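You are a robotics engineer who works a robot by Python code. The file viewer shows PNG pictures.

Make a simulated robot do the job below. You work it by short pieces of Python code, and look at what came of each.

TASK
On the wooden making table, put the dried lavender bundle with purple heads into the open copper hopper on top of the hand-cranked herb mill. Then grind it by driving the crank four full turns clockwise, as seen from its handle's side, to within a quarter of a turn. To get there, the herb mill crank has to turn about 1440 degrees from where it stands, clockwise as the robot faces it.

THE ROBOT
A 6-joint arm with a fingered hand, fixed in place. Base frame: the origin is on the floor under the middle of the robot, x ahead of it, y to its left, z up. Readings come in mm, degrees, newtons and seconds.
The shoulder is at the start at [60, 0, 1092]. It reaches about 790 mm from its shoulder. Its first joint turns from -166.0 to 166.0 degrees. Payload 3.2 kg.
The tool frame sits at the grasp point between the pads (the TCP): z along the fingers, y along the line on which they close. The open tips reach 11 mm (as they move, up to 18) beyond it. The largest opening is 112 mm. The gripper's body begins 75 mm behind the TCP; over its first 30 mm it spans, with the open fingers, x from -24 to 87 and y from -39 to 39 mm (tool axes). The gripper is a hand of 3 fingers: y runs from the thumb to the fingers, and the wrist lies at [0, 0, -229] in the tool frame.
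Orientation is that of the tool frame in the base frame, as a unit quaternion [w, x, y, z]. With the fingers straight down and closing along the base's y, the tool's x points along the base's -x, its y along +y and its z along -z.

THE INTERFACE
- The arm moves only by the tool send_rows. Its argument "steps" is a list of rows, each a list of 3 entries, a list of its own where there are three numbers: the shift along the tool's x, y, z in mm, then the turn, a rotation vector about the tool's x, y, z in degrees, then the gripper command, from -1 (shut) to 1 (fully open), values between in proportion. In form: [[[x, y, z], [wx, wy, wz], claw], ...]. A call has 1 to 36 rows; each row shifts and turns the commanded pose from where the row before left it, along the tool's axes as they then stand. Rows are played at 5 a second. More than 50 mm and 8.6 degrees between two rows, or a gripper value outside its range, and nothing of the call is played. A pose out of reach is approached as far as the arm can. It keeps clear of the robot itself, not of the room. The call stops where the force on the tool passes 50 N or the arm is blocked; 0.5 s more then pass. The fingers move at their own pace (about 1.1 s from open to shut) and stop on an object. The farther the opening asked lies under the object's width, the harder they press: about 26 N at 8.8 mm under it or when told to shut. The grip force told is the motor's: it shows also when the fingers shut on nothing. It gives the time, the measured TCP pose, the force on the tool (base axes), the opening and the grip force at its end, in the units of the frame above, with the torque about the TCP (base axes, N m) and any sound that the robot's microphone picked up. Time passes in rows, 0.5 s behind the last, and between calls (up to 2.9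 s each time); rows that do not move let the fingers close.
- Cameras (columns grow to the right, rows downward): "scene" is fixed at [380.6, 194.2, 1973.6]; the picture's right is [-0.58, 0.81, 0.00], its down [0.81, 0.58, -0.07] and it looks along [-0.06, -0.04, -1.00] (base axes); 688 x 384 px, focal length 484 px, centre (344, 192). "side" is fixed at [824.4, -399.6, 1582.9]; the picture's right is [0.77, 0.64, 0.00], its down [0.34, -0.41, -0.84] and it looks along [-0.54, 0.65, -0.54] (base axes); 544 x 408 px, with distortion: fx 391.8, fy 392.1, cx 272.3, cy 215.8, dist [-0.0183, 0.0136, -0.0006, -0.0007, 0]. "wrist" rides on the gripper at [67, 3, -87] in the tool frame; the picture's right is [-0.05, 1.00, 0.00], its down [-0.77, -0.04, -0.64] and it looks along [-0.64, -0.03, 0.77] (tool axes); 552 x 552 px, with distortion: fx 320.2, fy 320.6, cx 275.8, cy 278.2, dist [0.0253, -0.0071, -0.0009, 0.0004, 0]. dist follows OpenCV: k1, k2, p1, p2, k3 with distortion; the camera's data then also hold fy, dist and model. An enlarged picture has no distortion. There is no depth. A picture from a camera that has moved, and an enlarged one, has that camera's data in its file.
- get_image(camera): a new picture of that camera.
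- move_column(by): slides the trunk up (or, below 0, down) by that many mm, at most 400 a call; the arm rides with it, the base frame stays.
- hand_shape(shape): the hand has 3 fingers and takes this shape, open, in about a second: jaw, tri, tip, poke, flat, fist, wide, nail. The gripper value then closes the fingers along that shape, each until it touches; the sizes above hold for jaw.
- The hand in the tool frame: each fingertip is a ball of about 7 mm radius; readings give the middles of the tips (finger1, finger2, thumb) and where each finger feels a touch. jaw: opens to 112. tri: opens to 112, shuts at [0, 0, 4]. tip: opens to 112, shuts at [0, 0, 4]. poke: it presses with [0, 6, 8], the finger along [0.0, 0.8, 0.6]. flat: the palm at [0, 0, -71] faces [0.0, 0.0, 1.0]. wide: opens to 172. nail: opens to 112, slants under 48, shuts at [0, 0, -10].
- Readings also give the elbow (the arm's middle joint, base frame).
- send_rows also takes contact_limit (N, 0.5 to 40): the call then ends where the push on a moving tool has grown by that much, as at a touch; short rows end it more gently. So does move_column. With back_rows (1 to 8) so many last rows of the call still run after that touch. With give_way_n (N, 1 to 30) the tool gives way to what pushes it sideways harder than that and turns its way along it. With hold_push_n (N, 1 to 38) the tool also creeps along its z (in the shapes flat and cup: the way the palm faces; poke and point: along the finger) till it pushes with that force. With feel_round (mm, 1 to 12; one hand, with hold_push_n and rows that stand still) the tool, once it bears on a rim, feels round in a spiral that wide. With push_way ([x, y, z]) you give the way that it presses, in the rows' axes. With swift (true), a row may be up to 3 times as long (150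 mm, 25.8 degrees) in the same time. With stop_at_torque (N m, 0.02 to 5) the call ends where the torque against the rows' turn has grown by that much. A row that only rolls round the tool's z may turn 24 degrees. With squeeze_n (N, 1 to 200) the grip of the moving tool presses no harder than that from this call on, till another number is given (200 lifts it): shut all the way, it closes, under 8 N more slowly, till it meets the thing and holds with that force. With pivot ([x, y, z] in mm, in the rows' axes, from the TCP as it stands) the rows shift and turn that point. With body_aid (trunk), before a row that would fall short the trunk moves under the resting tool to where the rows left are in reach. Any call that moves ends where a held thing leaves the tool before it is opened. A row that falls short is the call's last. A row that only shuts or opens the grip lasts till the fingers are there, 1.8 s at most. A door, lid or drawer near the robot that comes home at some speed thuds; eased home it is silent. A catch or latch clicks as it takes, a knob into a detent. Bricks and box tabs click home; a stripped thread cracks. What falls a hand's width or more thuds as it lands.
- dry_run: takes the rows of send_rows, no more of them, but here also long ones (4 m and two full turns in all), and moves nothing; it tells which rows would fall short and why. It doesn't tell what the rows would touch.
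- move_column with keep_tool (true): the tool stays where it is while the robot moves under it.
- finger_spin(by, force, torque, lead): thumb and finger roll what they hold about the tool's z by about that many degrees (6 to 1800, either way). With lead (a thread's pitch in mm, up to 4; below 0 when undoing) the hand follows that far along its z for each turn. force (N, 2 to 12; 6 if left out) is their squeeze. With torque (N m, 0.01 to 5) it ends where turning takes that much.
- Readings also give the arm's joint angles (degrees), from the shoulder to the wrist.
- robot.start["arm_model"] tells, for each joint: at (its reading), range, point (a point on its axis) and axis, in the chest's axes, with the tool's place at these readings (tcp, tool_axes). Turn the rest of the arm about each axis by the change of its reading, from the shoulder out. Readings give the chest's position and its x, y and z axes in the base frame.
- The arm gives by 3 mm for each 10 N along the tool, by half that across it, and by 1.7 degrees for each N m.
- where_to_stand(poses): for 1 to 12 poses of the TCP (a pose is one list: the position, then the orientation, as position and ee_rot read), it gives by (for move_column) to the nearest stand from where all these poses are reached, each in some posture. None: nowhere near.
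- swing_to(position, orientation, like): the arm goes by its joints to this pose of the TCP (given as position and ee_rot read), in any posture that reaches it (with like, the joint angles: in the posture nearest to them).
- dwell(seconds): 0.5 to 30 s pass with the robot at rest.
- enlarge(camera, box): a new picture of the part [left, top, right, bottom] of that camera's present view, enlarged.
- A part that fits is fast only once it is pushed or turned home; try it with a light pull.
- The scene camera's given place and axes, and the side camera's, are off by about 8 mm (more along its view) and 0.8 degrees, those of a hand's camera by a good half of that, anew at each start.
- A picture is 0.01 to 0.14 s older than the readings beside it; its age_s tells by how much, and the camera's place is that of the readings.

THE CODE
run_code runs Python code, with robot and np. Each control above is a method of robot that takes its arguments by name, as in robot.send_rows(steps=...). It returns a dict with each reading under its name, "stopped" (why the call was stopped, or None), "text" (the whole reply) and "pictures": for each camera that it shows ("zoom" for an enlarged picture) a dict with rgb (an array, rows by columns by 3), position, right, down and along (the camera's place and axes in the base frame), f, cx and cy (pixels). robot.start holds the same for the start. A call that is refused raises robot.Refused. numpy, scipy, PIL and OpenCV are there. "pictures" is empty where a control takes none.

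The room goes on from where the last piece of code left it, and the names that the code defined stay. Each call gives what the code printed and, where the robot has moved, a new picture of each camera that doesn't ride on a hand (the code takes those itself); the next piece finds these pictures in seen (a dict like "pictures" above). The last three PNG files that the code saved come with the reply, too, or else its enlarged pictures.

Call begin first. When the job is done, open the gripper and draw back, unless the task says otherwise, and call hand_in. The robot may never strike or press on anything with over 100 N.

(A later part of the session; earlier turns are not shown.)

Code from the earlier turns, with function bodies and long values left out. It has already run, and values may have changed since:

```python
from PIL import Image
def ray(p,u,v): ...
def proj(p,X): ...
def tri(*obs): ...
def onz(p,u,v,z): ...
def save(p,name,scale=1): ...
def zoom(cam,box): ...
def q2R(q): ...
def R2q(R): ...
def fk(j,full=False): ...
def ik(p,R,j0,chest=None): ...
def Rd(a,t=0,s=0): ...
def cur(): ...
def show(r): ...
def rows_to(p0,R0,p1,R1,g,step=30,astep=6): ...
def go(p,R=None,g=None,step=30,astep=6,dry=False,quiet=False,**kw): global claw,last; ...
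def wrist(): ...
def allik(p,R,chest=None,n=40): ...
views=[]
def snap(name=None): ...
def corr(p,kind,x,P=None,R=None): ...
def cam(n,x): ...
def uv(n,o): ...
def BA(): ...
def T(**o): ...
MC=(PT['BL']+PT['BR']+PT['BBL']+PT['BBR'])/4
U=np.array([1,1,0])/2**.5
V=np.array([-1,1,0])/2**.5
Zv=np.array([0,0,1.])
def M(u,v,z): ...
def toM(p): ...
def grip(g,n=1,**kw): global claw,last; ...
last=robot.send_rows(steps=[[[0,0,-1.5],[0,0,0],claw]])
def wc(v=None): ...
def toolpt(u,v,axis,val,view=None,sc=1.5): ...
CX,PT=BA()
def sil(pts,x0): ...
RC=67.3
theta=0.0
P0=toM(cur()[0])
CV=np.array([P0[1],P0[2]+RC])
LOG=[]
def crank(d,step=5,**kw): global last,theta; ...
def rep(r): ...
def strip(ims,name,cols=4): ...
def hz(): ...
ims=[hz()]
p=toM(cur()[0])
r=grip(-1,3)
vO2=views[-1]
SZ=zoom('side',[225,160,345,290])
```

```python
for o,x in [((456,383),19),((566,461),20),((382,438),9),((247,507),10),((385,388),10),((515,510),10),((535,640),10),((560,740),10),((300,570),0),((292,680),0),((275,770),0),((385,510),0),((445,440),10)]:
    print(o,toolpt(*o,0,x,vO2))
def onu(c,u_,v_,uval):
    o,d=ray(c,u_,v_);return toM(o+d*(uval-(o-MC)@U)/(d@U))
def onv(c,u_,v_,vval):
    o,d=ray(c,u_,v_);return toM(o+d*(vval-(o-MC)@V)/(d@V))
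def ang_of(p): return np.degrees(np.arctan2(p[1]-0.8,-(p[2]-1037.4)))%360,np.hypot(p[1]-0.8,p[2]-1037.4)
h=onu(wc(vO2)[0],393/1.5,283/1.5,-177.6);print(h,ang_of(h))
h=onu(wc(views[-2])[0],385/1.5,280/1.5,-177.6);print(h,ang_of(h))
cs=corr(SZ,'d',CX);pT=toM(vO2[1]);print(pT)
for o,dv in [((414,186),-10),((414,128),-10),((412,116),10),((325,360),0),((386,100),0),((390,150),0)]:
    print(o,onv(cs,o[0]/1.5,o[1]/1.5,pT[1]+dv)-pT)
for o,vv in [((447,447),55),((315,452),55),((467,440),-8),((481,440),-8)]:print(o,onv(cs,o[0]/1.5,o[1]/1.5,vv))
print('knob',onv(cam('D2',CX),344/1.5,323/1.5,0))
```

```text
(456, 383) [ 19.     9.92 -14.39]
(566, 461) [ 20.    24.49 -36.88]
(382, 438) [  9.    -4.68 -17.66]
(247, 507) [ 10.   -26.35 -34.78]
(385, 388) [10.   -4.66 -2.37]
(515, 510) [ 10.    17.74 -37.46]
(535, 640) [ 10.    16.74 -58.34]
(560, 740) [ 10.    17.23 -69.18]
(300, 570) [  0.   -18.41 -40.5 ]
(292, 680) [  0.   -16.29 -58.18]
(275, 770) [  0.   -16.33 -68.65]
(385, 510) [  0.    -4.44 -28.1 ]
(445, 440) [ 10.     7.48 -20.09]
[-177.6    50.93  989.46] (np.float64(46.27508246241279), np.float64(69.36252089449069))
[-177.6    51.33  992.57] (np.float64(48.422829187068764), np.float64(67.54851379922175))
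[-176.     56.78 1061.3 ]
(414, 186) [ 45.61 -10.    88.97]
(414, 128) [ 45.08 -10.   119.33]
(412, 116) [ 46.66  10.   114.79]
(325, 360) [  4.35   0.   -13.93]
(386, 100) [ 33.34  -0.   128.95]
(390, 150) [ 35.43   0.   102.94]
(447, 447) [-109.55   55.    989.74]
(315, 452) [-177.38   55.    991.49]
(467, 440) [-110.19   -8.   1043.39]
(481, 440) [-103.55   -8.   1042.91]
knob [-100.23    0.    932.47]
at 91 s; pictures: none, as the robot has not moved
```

```python
RT=Rd(45,12);UC=-156;CV=np.array([0.6,1037.0]);RC=67.5
def tcp_at(th,cz=-49,cy=0,u=None):
    t=np.radians(th);c=M(UC if u is None else u,CV[0]+RC*np.sin(t),CV[1]-RC*np.cos(t))
    return c-RT@np.array([0,cy,cz])
for dz in (-60,-120):
    ch=np.array([0,0,1092+dz]);j=np.array([-19.7,15,0,120,-5,50,-140.])
    print('dz',dz)
    for th in range(0,360,45):
        j,e=ik(tcp_at(th),RT,j,ch);print(th,j,round(e,2))
for nm,q in [('box',(-47,0,-88)),('ring',(-36,0,-95)),('tip',(-18,0,10)),('palm',(-24,0,-71)),('wristring',(-35,0,-130))]:
    print(nm,toM(tcp_at(0)+RT@np.array(q)))
```

```text
dz -60
0 [ -21.56   15.83    0.    119.54   -1.62   39.34 -130.2 ] 0.0
45 [ -29.82   10.91    0.    121.46   -5.58   41.99 -120.01] 0.0
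90 [ -33.46    5.38    0.    116.84  -10.91   53.73 -117.81] 0.0
135 [ -29.82    3.1     0.    108.59  -14.46   66.6  -125.1 ] 0.0
180 [ -21.57    5.3     0.    101.53  -15.05   73.29 -135.89] 0.0
225 [ -14.22   10.15    0.     99.68  -12.43   70.55 -143.24] 0.0
270 [ -11.47   14.77    0.    104.14   -7.67   60.04 -144.37] 0.0
315 [ -14.22   17.11    0.    112.32   -2.94   47.24 -139.73] 0.0
dz -120
0 [ -21.56    9.62    0.    113.11   -7.79   54.15 -131.84] 0.0
45 [ -29.82    5.24    0.    114.1   -11.19   57.4  -122.88] 0.0
90 [ -33.46    1.71    0.    107.5   -16.33   69.39 -121.82] 0.0
135 [ -29.82    1.53    0.     97.24  -20.38   82.55 -129.72] 0.0
180 [ -21.57    4.7     0.     89.17  -21.48   89.53 -140.62] 0.0
225 [ -14.22    8.91    0.     88.16  -18.75   86.37 -147.28] 0.0
270 [ -11.47   11.71    0.     94.87  -13.61   74.93 -147.22] 0.0
315 [ -14.22   12.04    0.    105.14   -8.95   61.69 -141.52] 0.0
box [-118.14    0.6  1017.42]
ring [-130.35    0.6  1021.98]
tip [-126.13    0.6   915.53]
palm [-137.1     0.6   996.01]
wristring [-138.61    0.6  1056.01]
at 91 s; pictures: none, as the robot has not moved
```

```python
UC=-158
r=grip(0.0,2)
last=robot.move_column(by=-90,keep_tool=True);show(last)
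tg=tcp_at(48.4)
r=go(tg-RT[:,2]*85,RT,step=10,astep=3)
r=go(tg,RT,step=5,contact_limit=4)
print(r['text']);print(toM(cur()[0]),toM(tg))
snap('a.png');save(zoom('side',[225,190,345,320]),'b.png',1.5)
```

```text
{'stopped': None, 'time_s': 96.4, 'position': [331.1, 170.2, 1062.2], 'ee_rot': [0.0, -0.383, 0.924, -0.001], 'ft_force': [-0.2, -0.3, -0.4], 'moment': [-0.02, -0.02, -0.02], 'width': 55.6, 'grip_force': 0.0, 'joint angles': [-32.1, 4.6, 0.0, 93.7, -30.1, 98.2, -132.9]}
{'stopped': None, 'time_s': 97.9, 'position': [344.3, 173.6, 1025.5], 'ee_rot': [0.097, -0.379, 0.92, 0.043], 'ft_force': [-0.2, 0.8, -0.6], 'moment': [-0.02, -0.02, -0.01], 'width': 55.6, 'grip_force': 0.1, 'joint angles': [-29.0, -1.2, 0.0, 109.3, -15.6, 70.9, -127.0]}
{'stopped': None, 'time_s': 101.7, 'position': [356.6, 185.7, 943.3], 'ee_rot': [0.098, -0.38, 0.919, 0.039], 'ft_force': [-0.1, -0.1, -0.5], 'moment': [0.06, -0.02, 0.02], 'width': 55.6, 'grip_force': 0.0, 'joint angles': [-30.1, 7.0, 0.0, 118.5, -8.7, 50.0, -121.0]}
time_s: 101.7
position: [356.6, 185.7, 943.3]
ee_rot: [0.098, -0.38, 0.919, 0.039]
ft_force: [-0.1, -0.1, -0.5]
moment: [0.06, -0.02, 0.02]
width: 55.6
grip_force: 0.0
shape: jaw
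fingertips: [[9.8, 35.3, 4.1], [-10.6, 35.6, 3.6], [0.4, -36.4, 3.2]]
joint angles: [-30.1, 7.0, 0.0, 118.5, -8.7, 50.0, -121.0]
elbow: [118.9, 34.6, 1291.9]
joints allow a turn about the tool's z of: [290.0, -50.0]
trunk travel left (down, up): [-485.0, 105.0]
chest position: [0.5, -0.1, 1002.1]
chest axes: [[1.0, 0.0, -0.0001], [0.0, 1.0, -0.0002], [0.0001, 0.0002, 1.0]]
[-146.79   49.92  943.3 ] [-147.81   51.08  944.26]
at 102 s; pictures: scene, side, a.png, b.png
```

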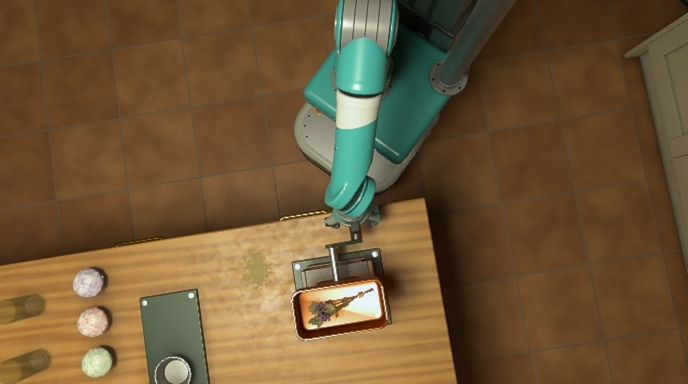

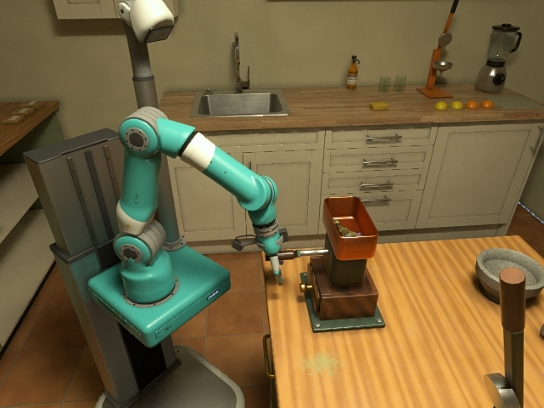

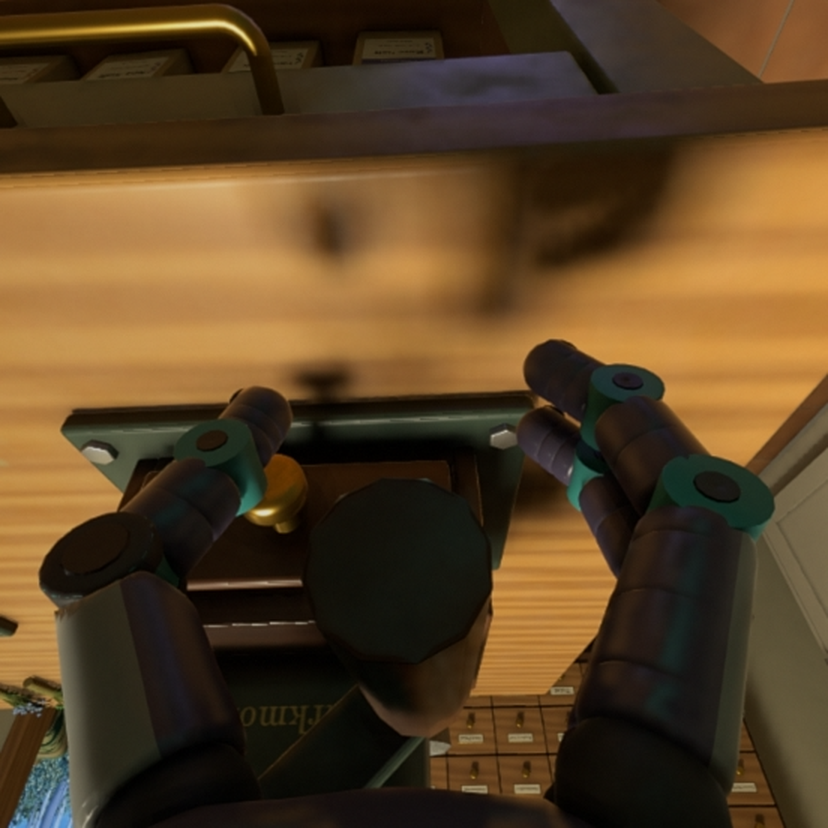

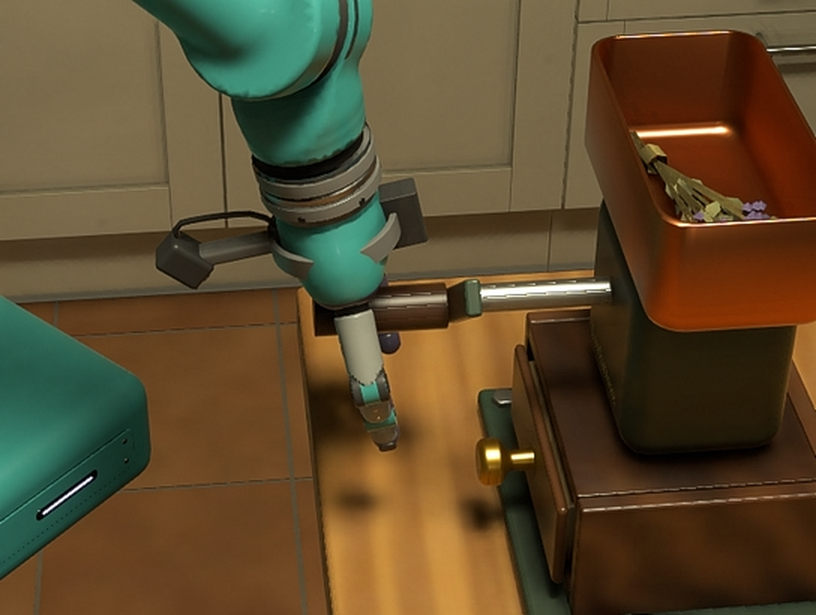

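```python
for g in (-0.5,-0.8):
    r=grip(g,1)
r=grip(-1,3);print(r['text'])
snap('a.png')
theta=48.4
def rep(r):
    P=np.array(r['position']);R=q2R(r['ee_rot']);p=toM(P+R@np.array([0,0,-49]));F=np.array(r['ft_force']);t=np.radians(theta)
    rad=np.sin(t)*V-np.cos(t)*Zv;tan=np.cos(t)*V+np.sin(t)*Zv
    ang=np.degrees(np.arctan2(p[1]-CV[0],-(p[2]-CV[1])))%360
    LOG.append((theta,p,F))
    print(f"th {theta:.0f} meas {ang:.1f} r {np.hypot(p[1]-CV[0],p[2]-CV[1]):.1f} u {p[0]:.1f} Frad {F@rad:.1f} Ftan {F@tan:.1f} Fax {F@U:.1f} w {r['width']} g {r['grip_force']} touch {r.get('touch')} stop {r['stopped']} t {r['time_s']}", [l for l in r['text'].split('\n') if 'sound' in l or 'hear' in l])
def crank(d,step=5,sync=False,**kw):
    global theta,last
    n=int(np.ceil(abs(d)/step));ths=np.linspace(theta,theta+d,n+1)
    ps=[tcp_at(t) for t in ths]
    if sync: ps[0]=cur()[0]
    rows=[[(RT.T@(ps[i+1]-ps[i])).tolist(),[0,0,0],-1] for i in range(n)]
    r=robot.send_rows(steps=rows,**kw);last=r
    if not r['stopped']:theta+=d
    rep(r);return r
rep(r)
if r['width']<3:
    r=crank(21.6,3,contact_limit=20)
    snap('b.png')
```

```text
time_s: 105.5
position: [356.3, 185.6, 943.7]
ee_rot: [0.098, -0.38, 0.919, 0.039]
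ft_force: [0.3, -0.4, 0.7]
mean force: [0.22, 0.09, 0.07]
moment: [-0.02, -0.01, -0.02]
width: 0.0
grip_force: 25.4
shape: jaw
fingertips: [[10.3, -7.0, -1.8], [-10.0, -5.9, -0.8], [-0.3, 7.7, -4.5]]
joint angles: [-30.1, 6.9, 0.0, 118.5, -8.7, 50.0, -121.0]
elbow: [118.9, 34.6, 1291.9]
joints allow a turn about the tool's z of: [290.0, -50.0]
trunk travel left (down, up): [-485.0, 105.0]
chest position: [0.4, -0.2, 1002.1]
chest axes: [[1.0, 0.0, 0.0], [0.0, 1.0, -0.0001], [0.0, 0.0001, 1.0]]
th 48 meas 47.5 r 67.2 u -157.4 Frad -0.8 Ftan 0.2 Fax -0.1 w 0.0 g 25.4 touch None stop None t 105.5 []
th 70 meas 68.4 r 67.7 u -159.0 Frad -3.0 Ftan -3.0 Fax 0.8 w 0.0 g 25.8 touch [None, None, [-0.6, -14.7, -38.7]] stop None t 108.0 []
at 108 s; pictures: scene, side, a.png, b.png
```

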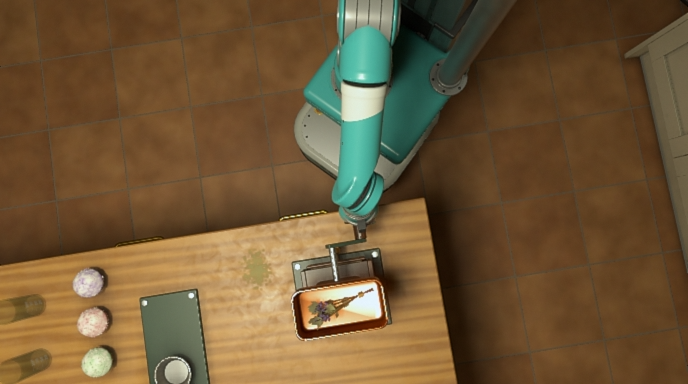

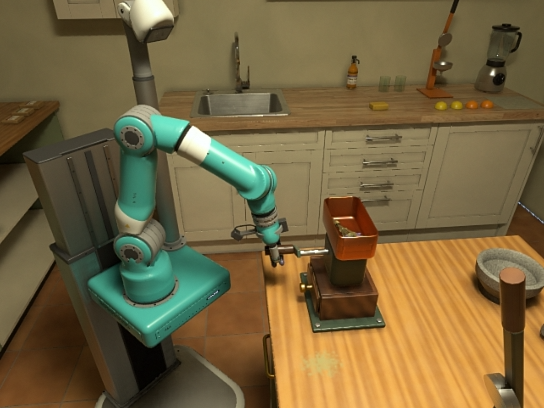

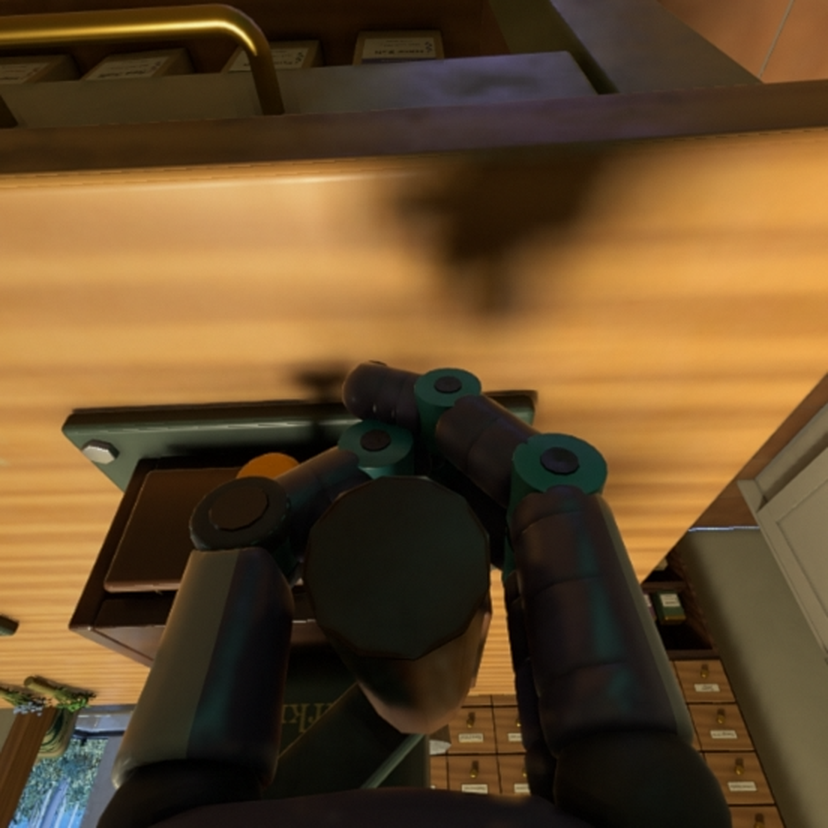

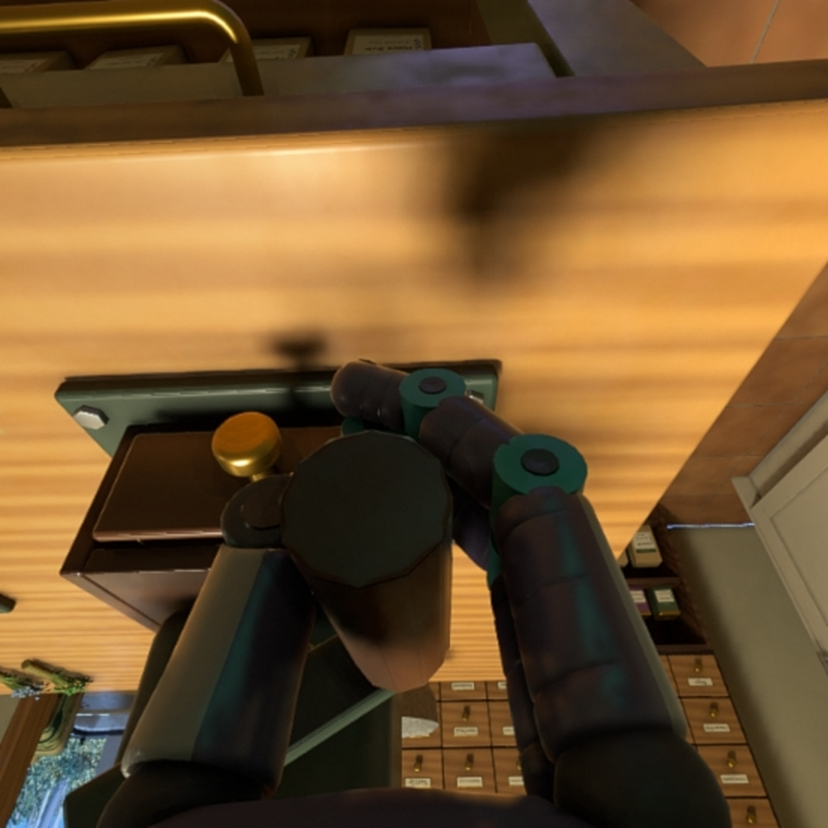

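```python
def wz():
    p=wrist();a=p['rgb'].astype(float)/255
    return Image.fromarray((a**0.65*255).astype(np.uint8)).crop((76,200,476,552))
ims=[]
for k in range(6):
    r=crank(30,3,contact_limit=22);print('   ',r['fingertips']);ims.append(wz())
    if r['stopped']:break
strip(ims,'a.png',3)
```

```text
th 100 meas 98.0 r 67.4 u -159.5 Frad -1.8 Ftan -3.5 Fax 0.2 w 0.0 g 25.9 touch [None, None, [0.4, -6.9, -20.8]] stop None t 112.4 []
    [[10.0, -11.2, -1.5], [-10.3, -9.5, -1.3], [0.2, 12.4, -2.0]]
th 130 meas 127.5 r 70.5 u -159.5 Frad 3.0 Ftan -4.1 Fax 0.0 w 0.0 g 25.9 touch [[9.6, 15.1, -38.5], None, None] stop None t 114.9 []
    [[10.0, -11.2, -1.5], [-9.5, -8.7, 0.4], [-0.8, 12.1, -2.5]]
th 160 meas 158.3 r 70.0 u -159.2 Frad 2.8 Ftan -3.2 Fax 0.3 w 0.0 g 26.1 touch [[10.1, 16.0, -42.9], [-10.5, 16.2, -39.7], None] stop None t 117.4 []
    [[10.0, -11.2, -1.5], [-9.9, -9.7, -0.6], [0.5, 12.9, -3.0]]
th 190 meas 188.3 r 67.2 u -158.3 Frad 0.7 Ftan -0.9 Fax -0.9 w 0.0 g 26.3 touch [[10.4, 15.6, -48.1], [-9.7, 16.1, -43.9], None] stop None t 120.0 []
    [[10.0, -11.2, -1.5], [-9.9, -9.7, -0.6], [0.5, 12.9, -3.0]]
th 220 meas 218.8 r 67.2 u -159.2 Frad -1.5 Ftan -1.0 Fax 1.2 w 0.0 g 26.0 touch [[9.5, 15.2, -50.8], [-9.8, 16.9, -46.8], None] stop None t 122.5 []
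    [[9.4, -11.5, -1.4], [-9.7, -10.7, -1.4], [0.8, 12.5, -4.2]]
th 250 meas 249.4 r 65.4 u -159.0 Frad -2.1 Ftan -0.2 Fax 1.5 w 0.0 g 26.3 touch [[9.6, 16.2, -59.0], [-10.3, 17.3, -54.8], None] stop None t 125.1 []
    [[10.1, -11.9, -1.8], [-10.0, -11.1, -2.5], [0.6, 12.4, -3.5]]
at 125 s; pictures: scene, side, a.png
```

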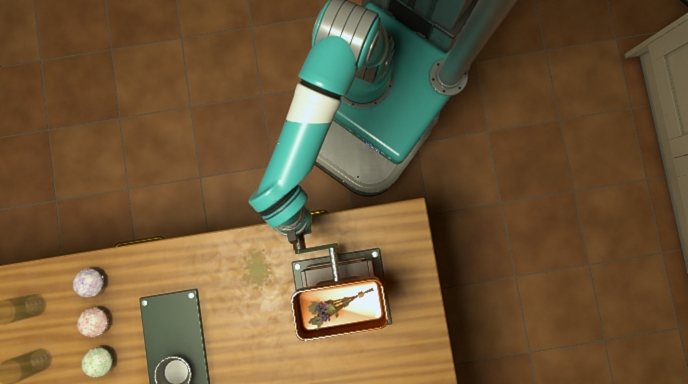

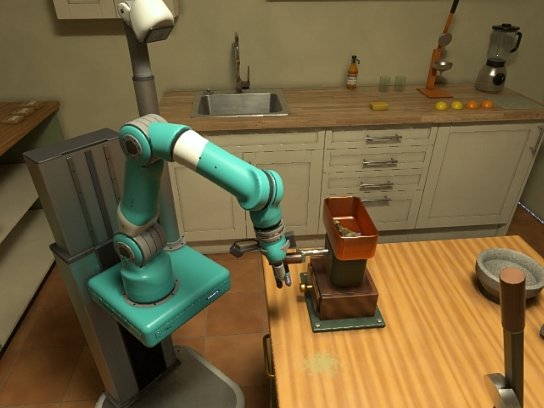

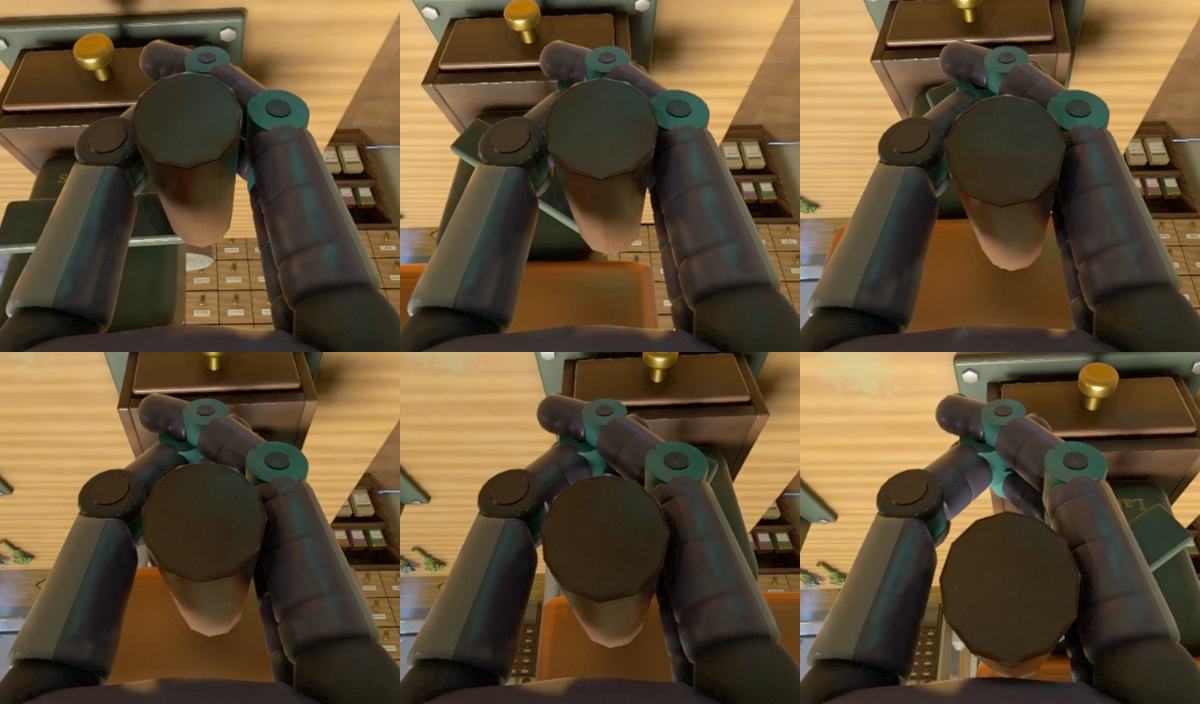

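```python
ims=[];sd=[]
for d in (25,25,25,20,15):
    r=crank(d,3,contact_limit=18);ims.append(wz())
    if r['stopped']:break
strip(ims,'a.png',3)
save(zoom('side',[235,210,345,330]),'b.png',1.5)
```

```text
th 275 meas 275.2 r 68.0 u -159.3 Frad 0.4 Ftan -1.5 Fax -0.9 w 0.0 g 26.2 touch None stop None t 129.4 []
th 300 meas 299.7 r 67.6 u -157.5 Frad 2.0 Ftan -2.4 Fax -0.1 w 0.0 g 25.4 touch [None, None, [0.0, -16.9, -61.9]] stop None t 131.7 []
th 325 meas 323.6 r 72.6 u -158.7 Frad 7.8 Ftan -4.0 Fax 0.1 w 0.0 g 26.2 touch [None, None, [-0.3, -16.6, -57.1]] stop None t 134.1 []
th 345 meas 344.6 r 68.7 u -159.5 Frad 1.9 Ftan -2.6 Fax 0.0 w 0.0 g 25.9 touch [None, None, [-0.2, -14.8, -48.5]] stop None t 136.0 []
th 360 meas 359.4 r 69.5 u -160.0 Frad 1.7 Ftan -3.1 Fax 0.3 w 0.0 g 25.9 touch [None, None, [0.1, -14.9, -47.9]] stop None t 137.4 []
at 138 s; pictures: scene, side, a.png, b.png
```

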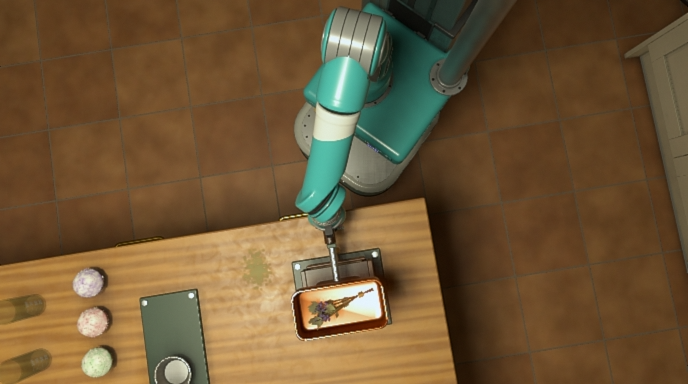

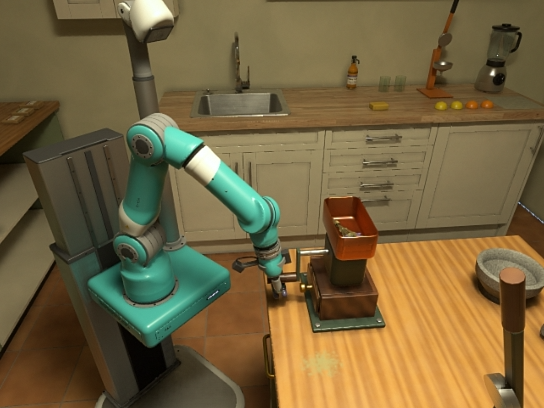

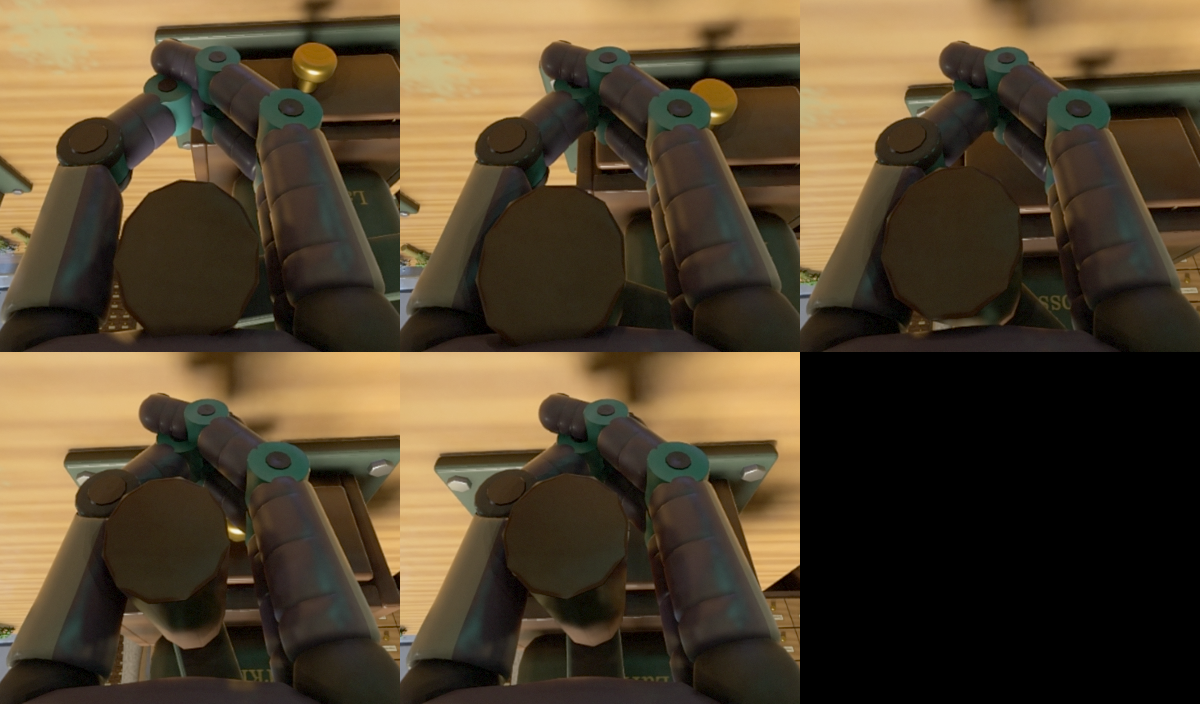

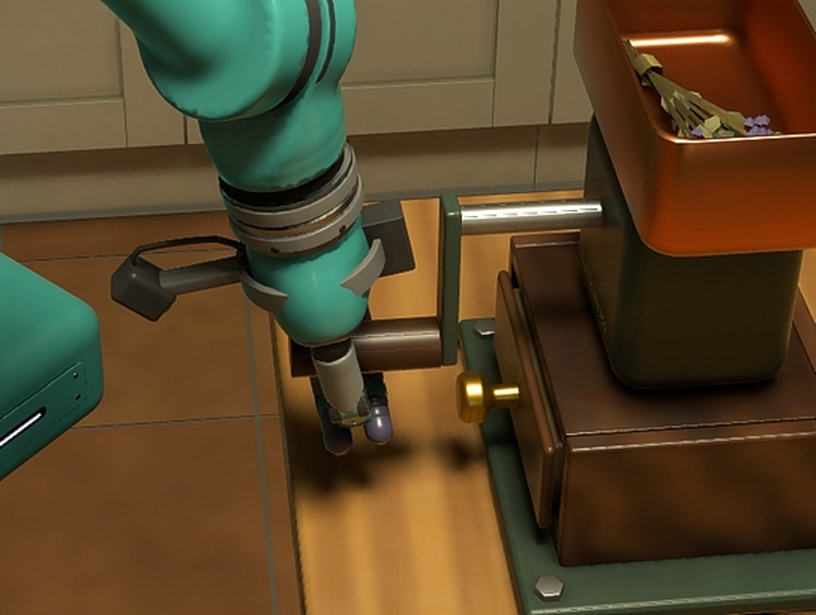

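```python
def sz():
    p=zoom('side',[235,180,355,320]);return Image.fromarray(p['rgb']).resize((408,308),Image.LANCZOS)
def turn(n=4,d=90):
    ims=[];sd=[]
    for k in range(n):
        r=crank(d,3.75,contact_limit=25);ims.append(wz());sd.append(sz())
        if r['stopped']:break
    strip(ims,'a.png',4);strip(sd,'b.png',4)
    return r
r=turn()
```

```text
th 450 meas 88.3 r 67.8 u -159.4 Frad -1.8 Ftan -2.8 Fax 0.1 w 0.0 g 25.8 touch [None, None, [-0.1, -5.6, -20.4]] stop None t 145.2 []
th 540 meas 179.0 r 68.0 u -160.4 Frad 1.3 Ftan -1.3 Fax 0.6 w 0.0 g 25.6 touch [[10.1, 15.8, -46.7], [-10.5, 16.0, -42.8], None] stop None t 150.6 []
th 630 meas 270.1 r 67.9 u -158.7 Frad 0.3 Ftan -1.0 Fax -0.8 w 0.0 g 26.2 touch None stop None t 156.0 []
th 720 meas 358.6 r 69.1 u -160.0 Frad 1.3 Ftan -2.4 Fax 0.1 w 0.0 g 26.3 touch [None, None, [0.2, -14.6, -48.5]] stop None t 161.3 []
at 161 s; pictures: scene, side, a.png, b.png
```

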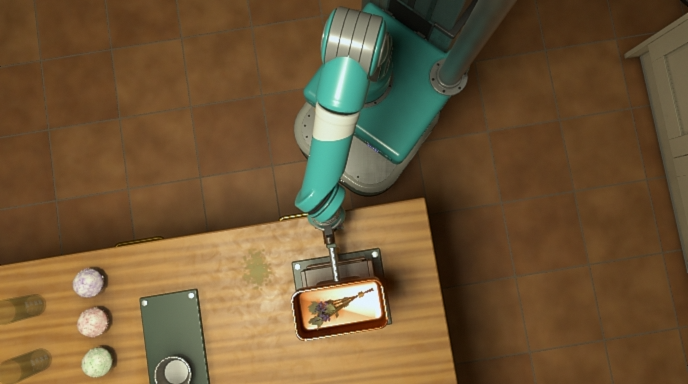

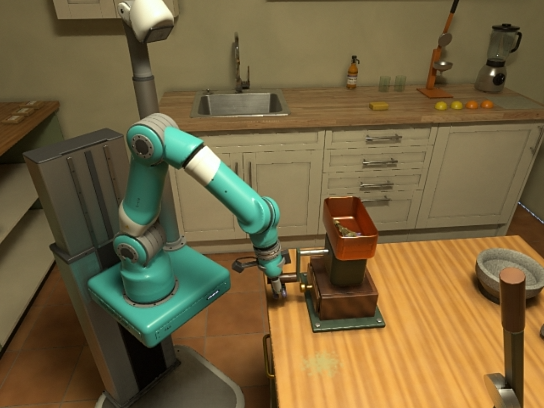

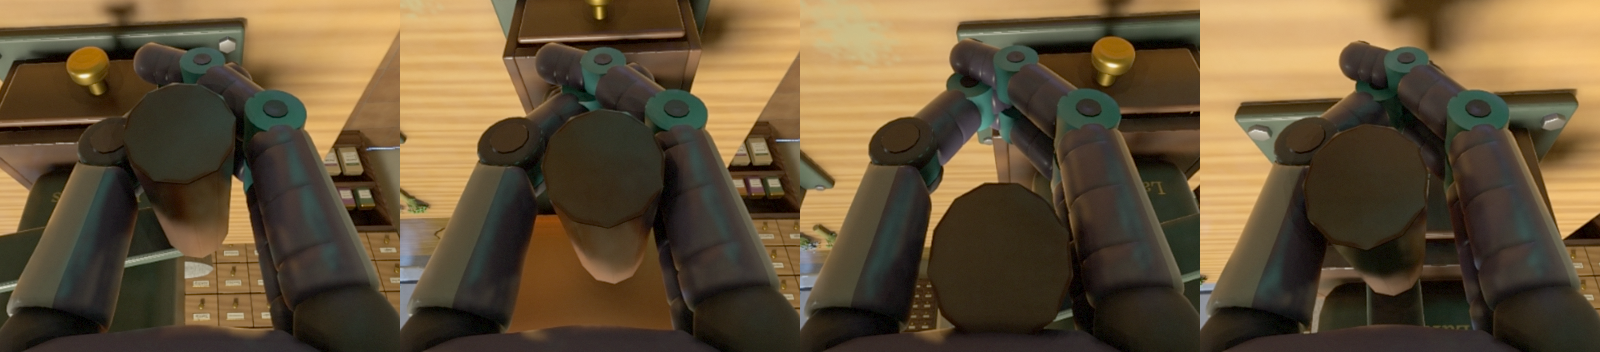

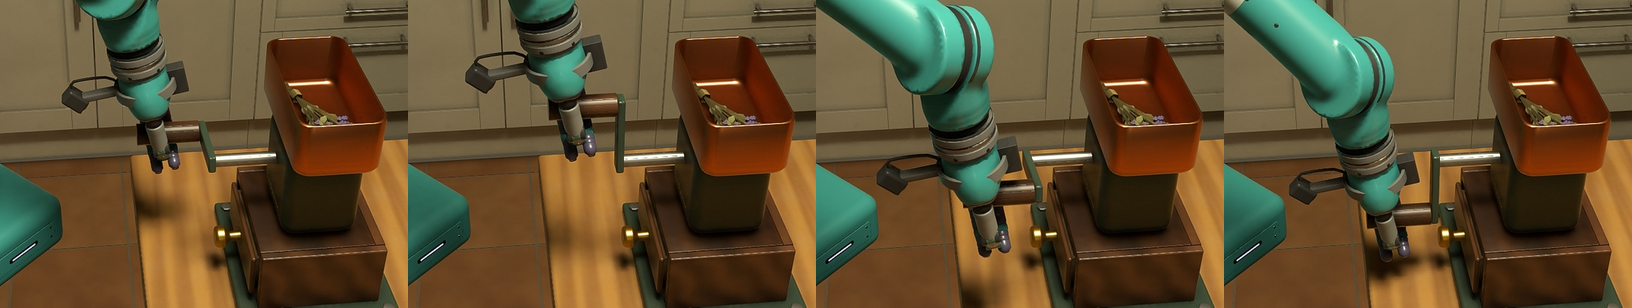

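```python
r=turn()
```

```text
th 810 meas 88.7 r 67.0 u -159.9 Frad -2.5 Ftan -2.9 Fax 0.8 w 0.0 g 26.5 touch [None, None, [-0.1, -7.3, -19.6]] stop None t 169.2 []
th 900 meas 178.7 r 67.6 u -158.3 Frad -0.1 Ftan -2.5 Fax -0.1 w 0.0 g 25.3 touch [[9.9, 15.4, -45.7], [-10.1, 15.1, -42.3], None] stop None t 174.5 []
th 990 meas 269.9 r 66.8 u -159.1 Frad 0.8 Ftan -0.2 Fax -0.6 w 0.0 g 25.8 touch None stop None t 180.0 []
th 1080 meas 359.9 r 66.9 u -159.7 Frad 1.3 Ftan -1.7 Fax -0.4 w 0.0 g 26.2 touch [None, None, [0.0, -15.1, -47.3]] stop None t 185.4 []
at 185 s; pictures: scene, side, a.png, b.png
```

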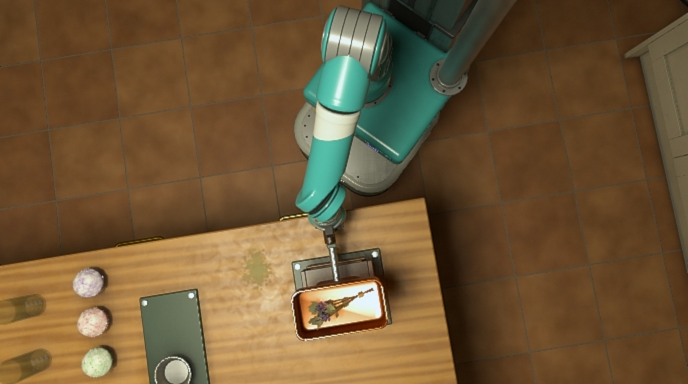

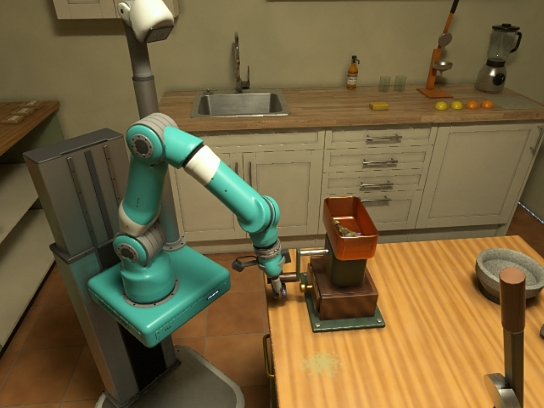

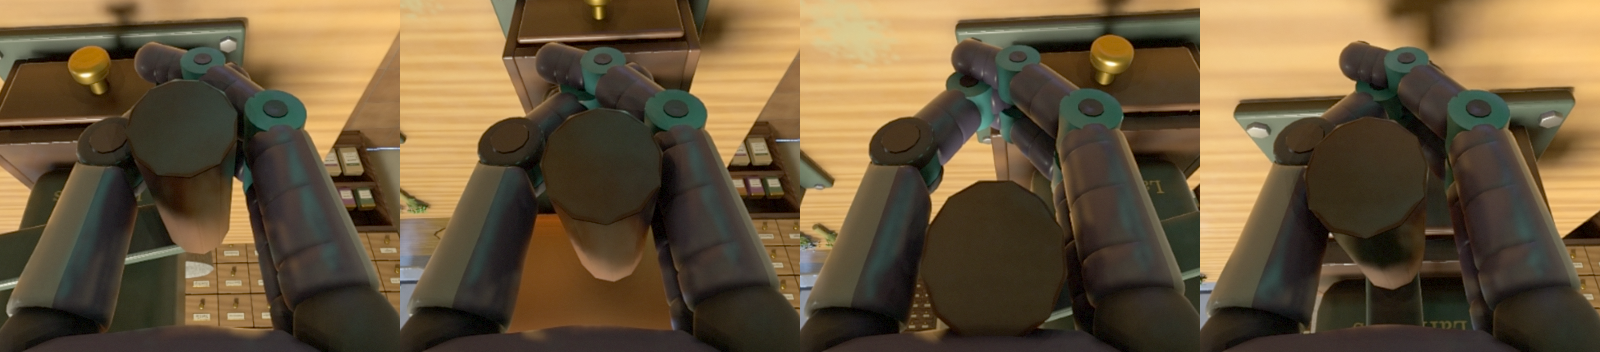

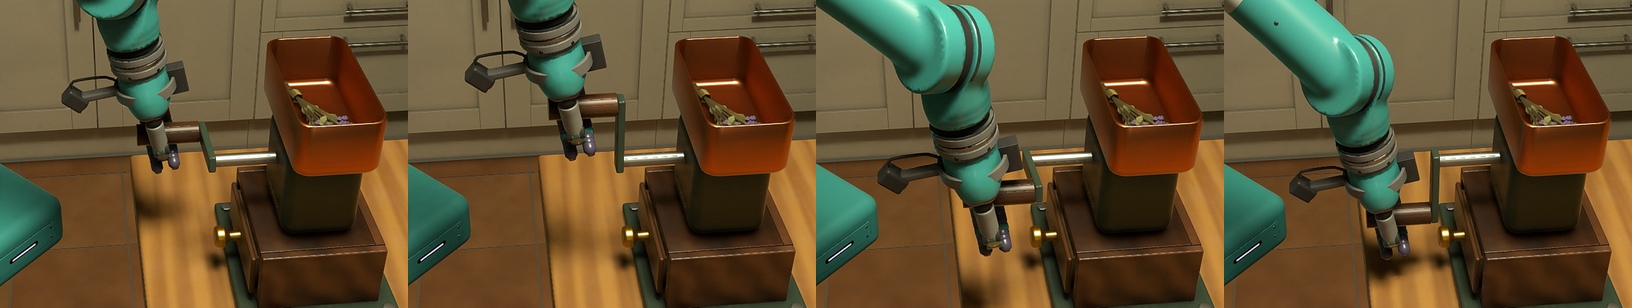

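```python
r=turn(4,91)
```

```text
th 1171 meas 89.7 r 68.6 u -158.1 Frad -3.0 Ftan 0.1 Fax -0.3 w 0.0 g 25.6 touch [None, None, [-0.5, -6.8, -20.4]] stop None t 192.9 []
th 1262 meas 180.8 r 69.3 u -158.7 Frad 2.0 Ftan -2.3 Fax 0.4 w 0.0 g 26.3 touch [[9.9, 15.7, -45.6], [-10.4, 15.9, -42.6], None] stop None t 198.4 []
th 1353 meas 272.5 r 67.2 u -159.7 Frad 0.7 Ftan -1.2 Fax 0.1 w 0.0 g 26.0 touch None stop None t 204.0 []
th 1444 meas 3.3 r 67.3 u -158.7 Frad 1.3 Ftan -2.4 Fax -0.4 w 0.0 g 26.0 touch [None, None, [0.4, -15.1, -46.1]] stop None t 209.6 []
at 210 s; pictures: scene, side, a.png, b.png
```

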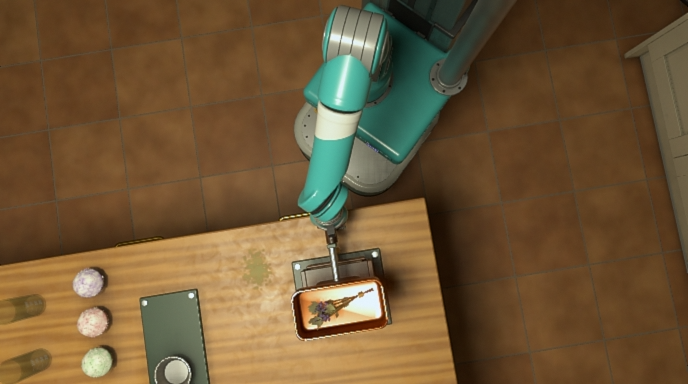

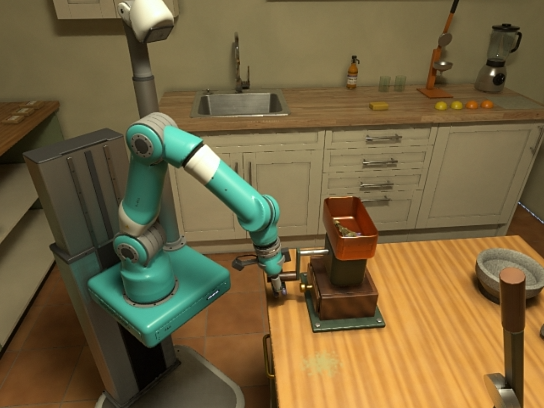

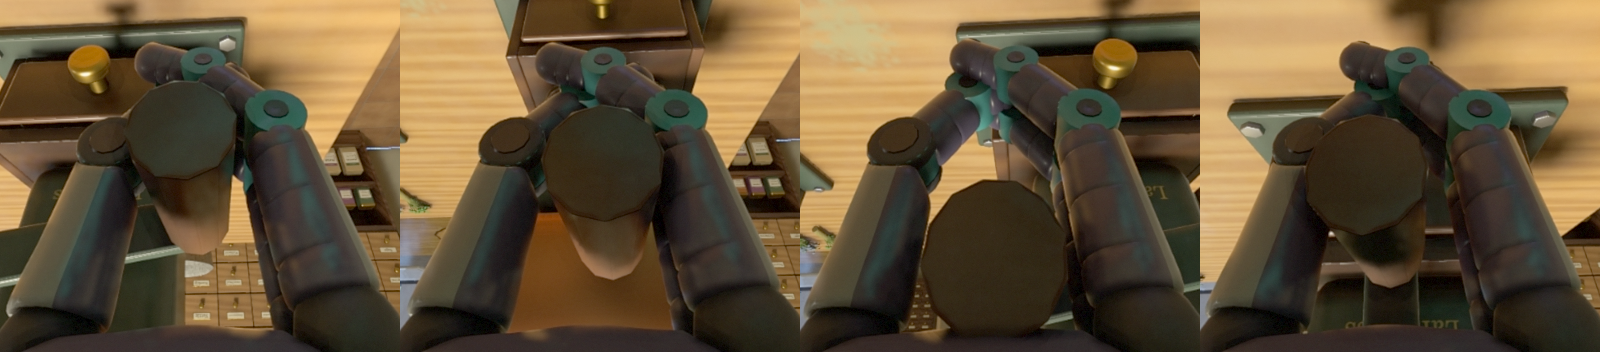

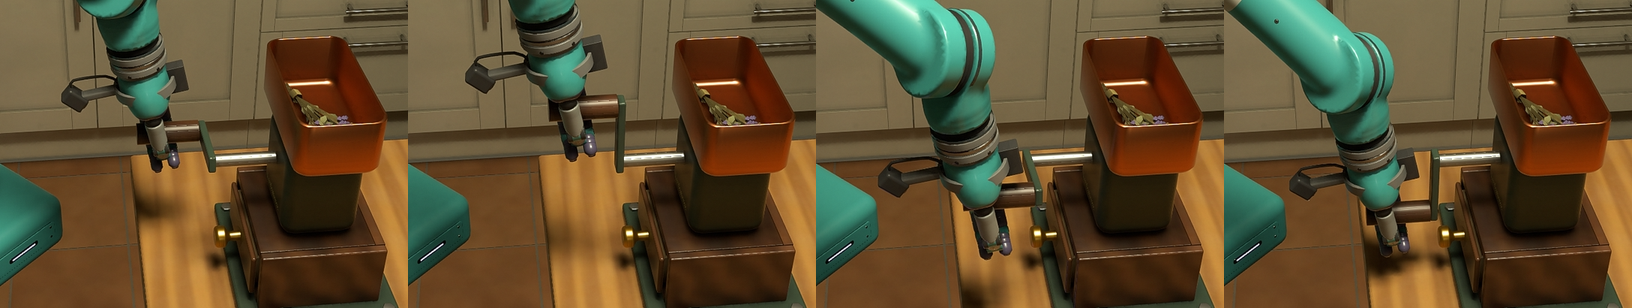

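```python
r=grip(0.1,3);print(r['width'],r['ft_force'],r.get('touch'))
P,R=cur()
r=go(P-RT[:,2]*100-U*10,RT,step=8,contact_limit=6)
if not r['stopped']:
    r=go(M(-240,0,1130),Rd(45,5),g=1,step=20,astep=3)
    last=robot.dwell(seconds=2);show(last)
    F1=snap('a.png');vF=views[-1]
    FS=zoom('scene',[210,190,420,350]);save(FS,'b.png',1.3)
    FD=zoom('side',[245,180,425,400]);save(FD,'c.png',1.3)
```

```text
61.3 [0.0, -0.1, -0.4] None
{'stopped': None, 'time_s': 217.9, 'position': [364.1, 130.3, 1019.0], 'ee_rot': [0.096, -0.381, 0.919, 0.038], 'ft_force': [0.1, -0.1, -0.2], 'moment': [-0.05, -0.01, -0.01], 'width': 61.3, 'grip_force': 0.1, 'joint angles': [-19.8, -0.8, 0.0, 110.1, -13.9, 70.5, -137.1]}
{'stopped': None, 'time_s': 219.9, 'position': [326.5, 84.0, 1131.1], 'ee_rot': [0.042, -0.382, 0.923, 0.018], 'ft_force': [-0.9, -0.8, -0.8], 'moment': [-0.02, 0.06, 0.02], 'width': 111.9, 'grip_force': 0.1, 'joint angles': [-15.3, -5.8, 0.0, 90.1, -33.4, 111.0, -155.6]}
{'stopped': None, 'time_s': 221.9, 'position': [326.5, 84.1, 1131.2], 'ee_rot': [0.042, -0.382, 0.923, 0.018], 'ft_force': [1.0, 0.0, 0.7], 'moment': [0.01, 0.04, 0.02], 'width': 111.9, 'grip_force': 0.1, 'joint angles': [-15.4, -5.7, 0.0, 90.1, -33.5, 111.0, -155.6]}
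at 222 s; pictures: scene, side, a.png, b.png, c.png
```

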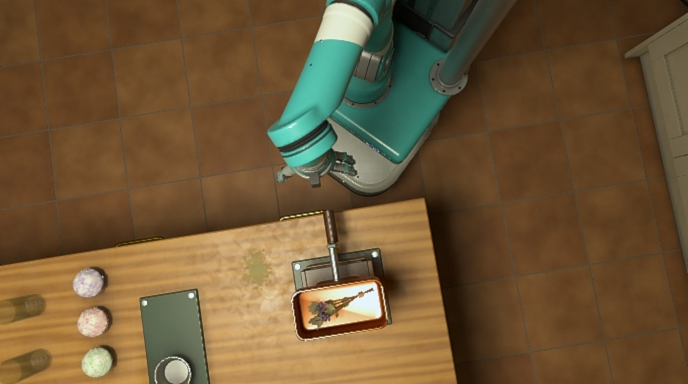

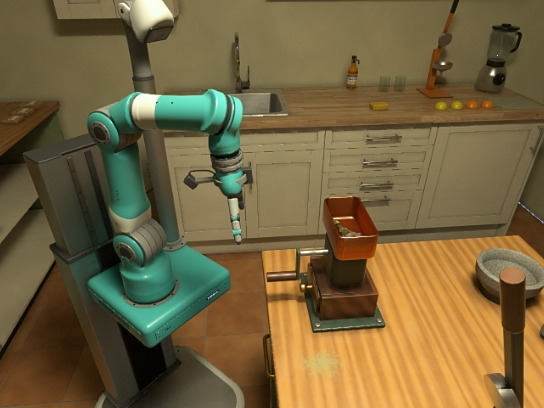

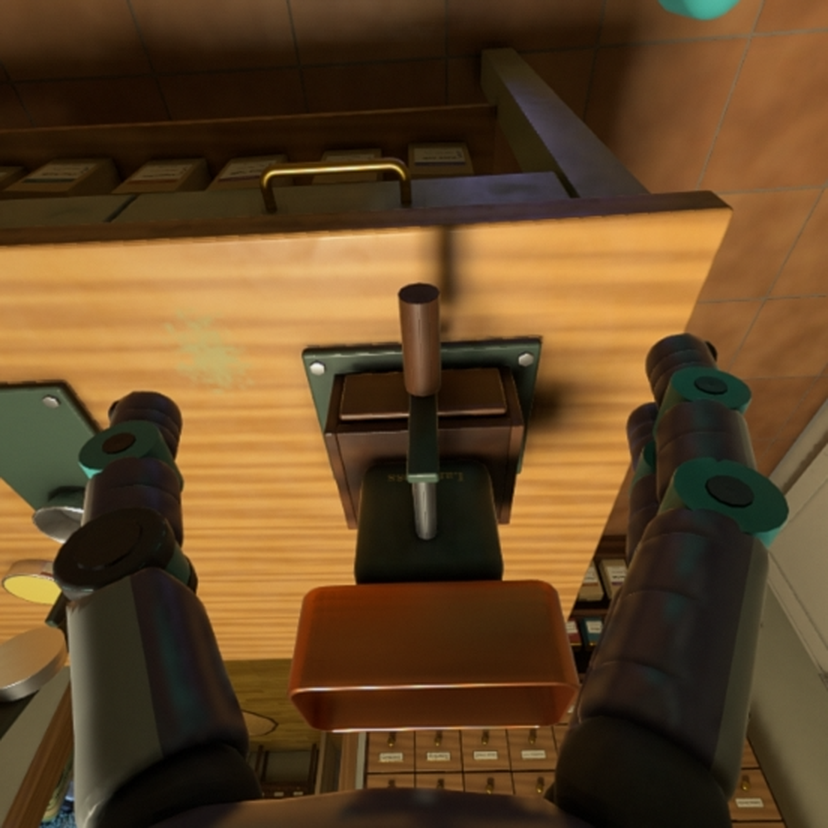

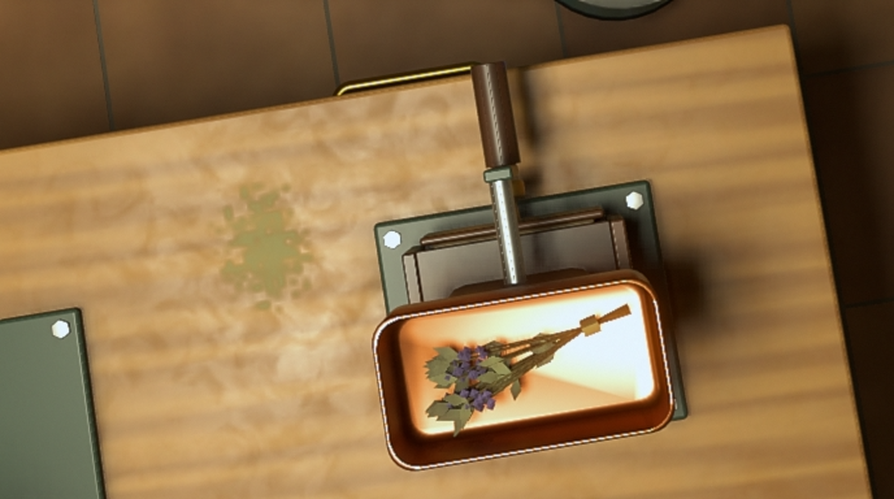

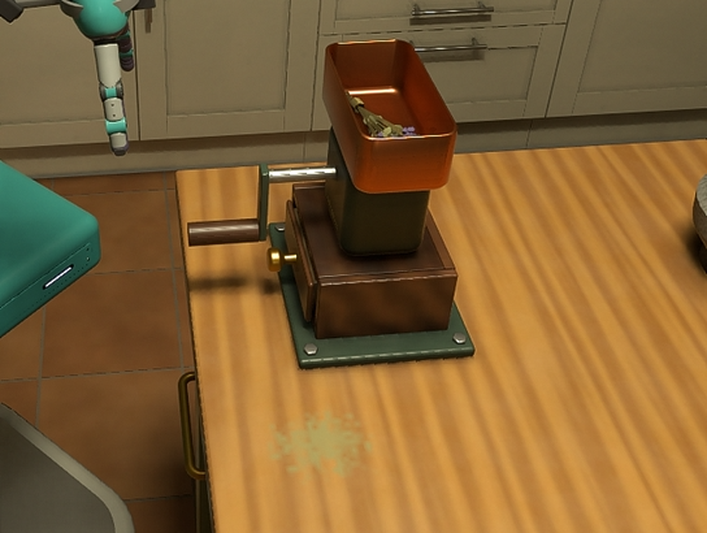

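```python
h=onu(wc(vF)[0],419/1.5,294/1.5,-177.6);print(h,ang_of(h))
print([round(l[0]) for l in LOG])
```

```text
[-177.6     3.76  969.67] (np.float64(2.501073469014051), np.float64(67.7968878704285))
[10, 20, 30, 45, 45, 48, 70, 100, 130, 160, 190, 220, 250, 275, 300, 325, 345, 360, 450, 540, 630, 720, 810, 900, 990, 1080, 1171, 1262, 1353, 1444]
at 222 s; pictures: none, as the robot has not moved
```

Request:
hand_in()

```text
Handed in.
```

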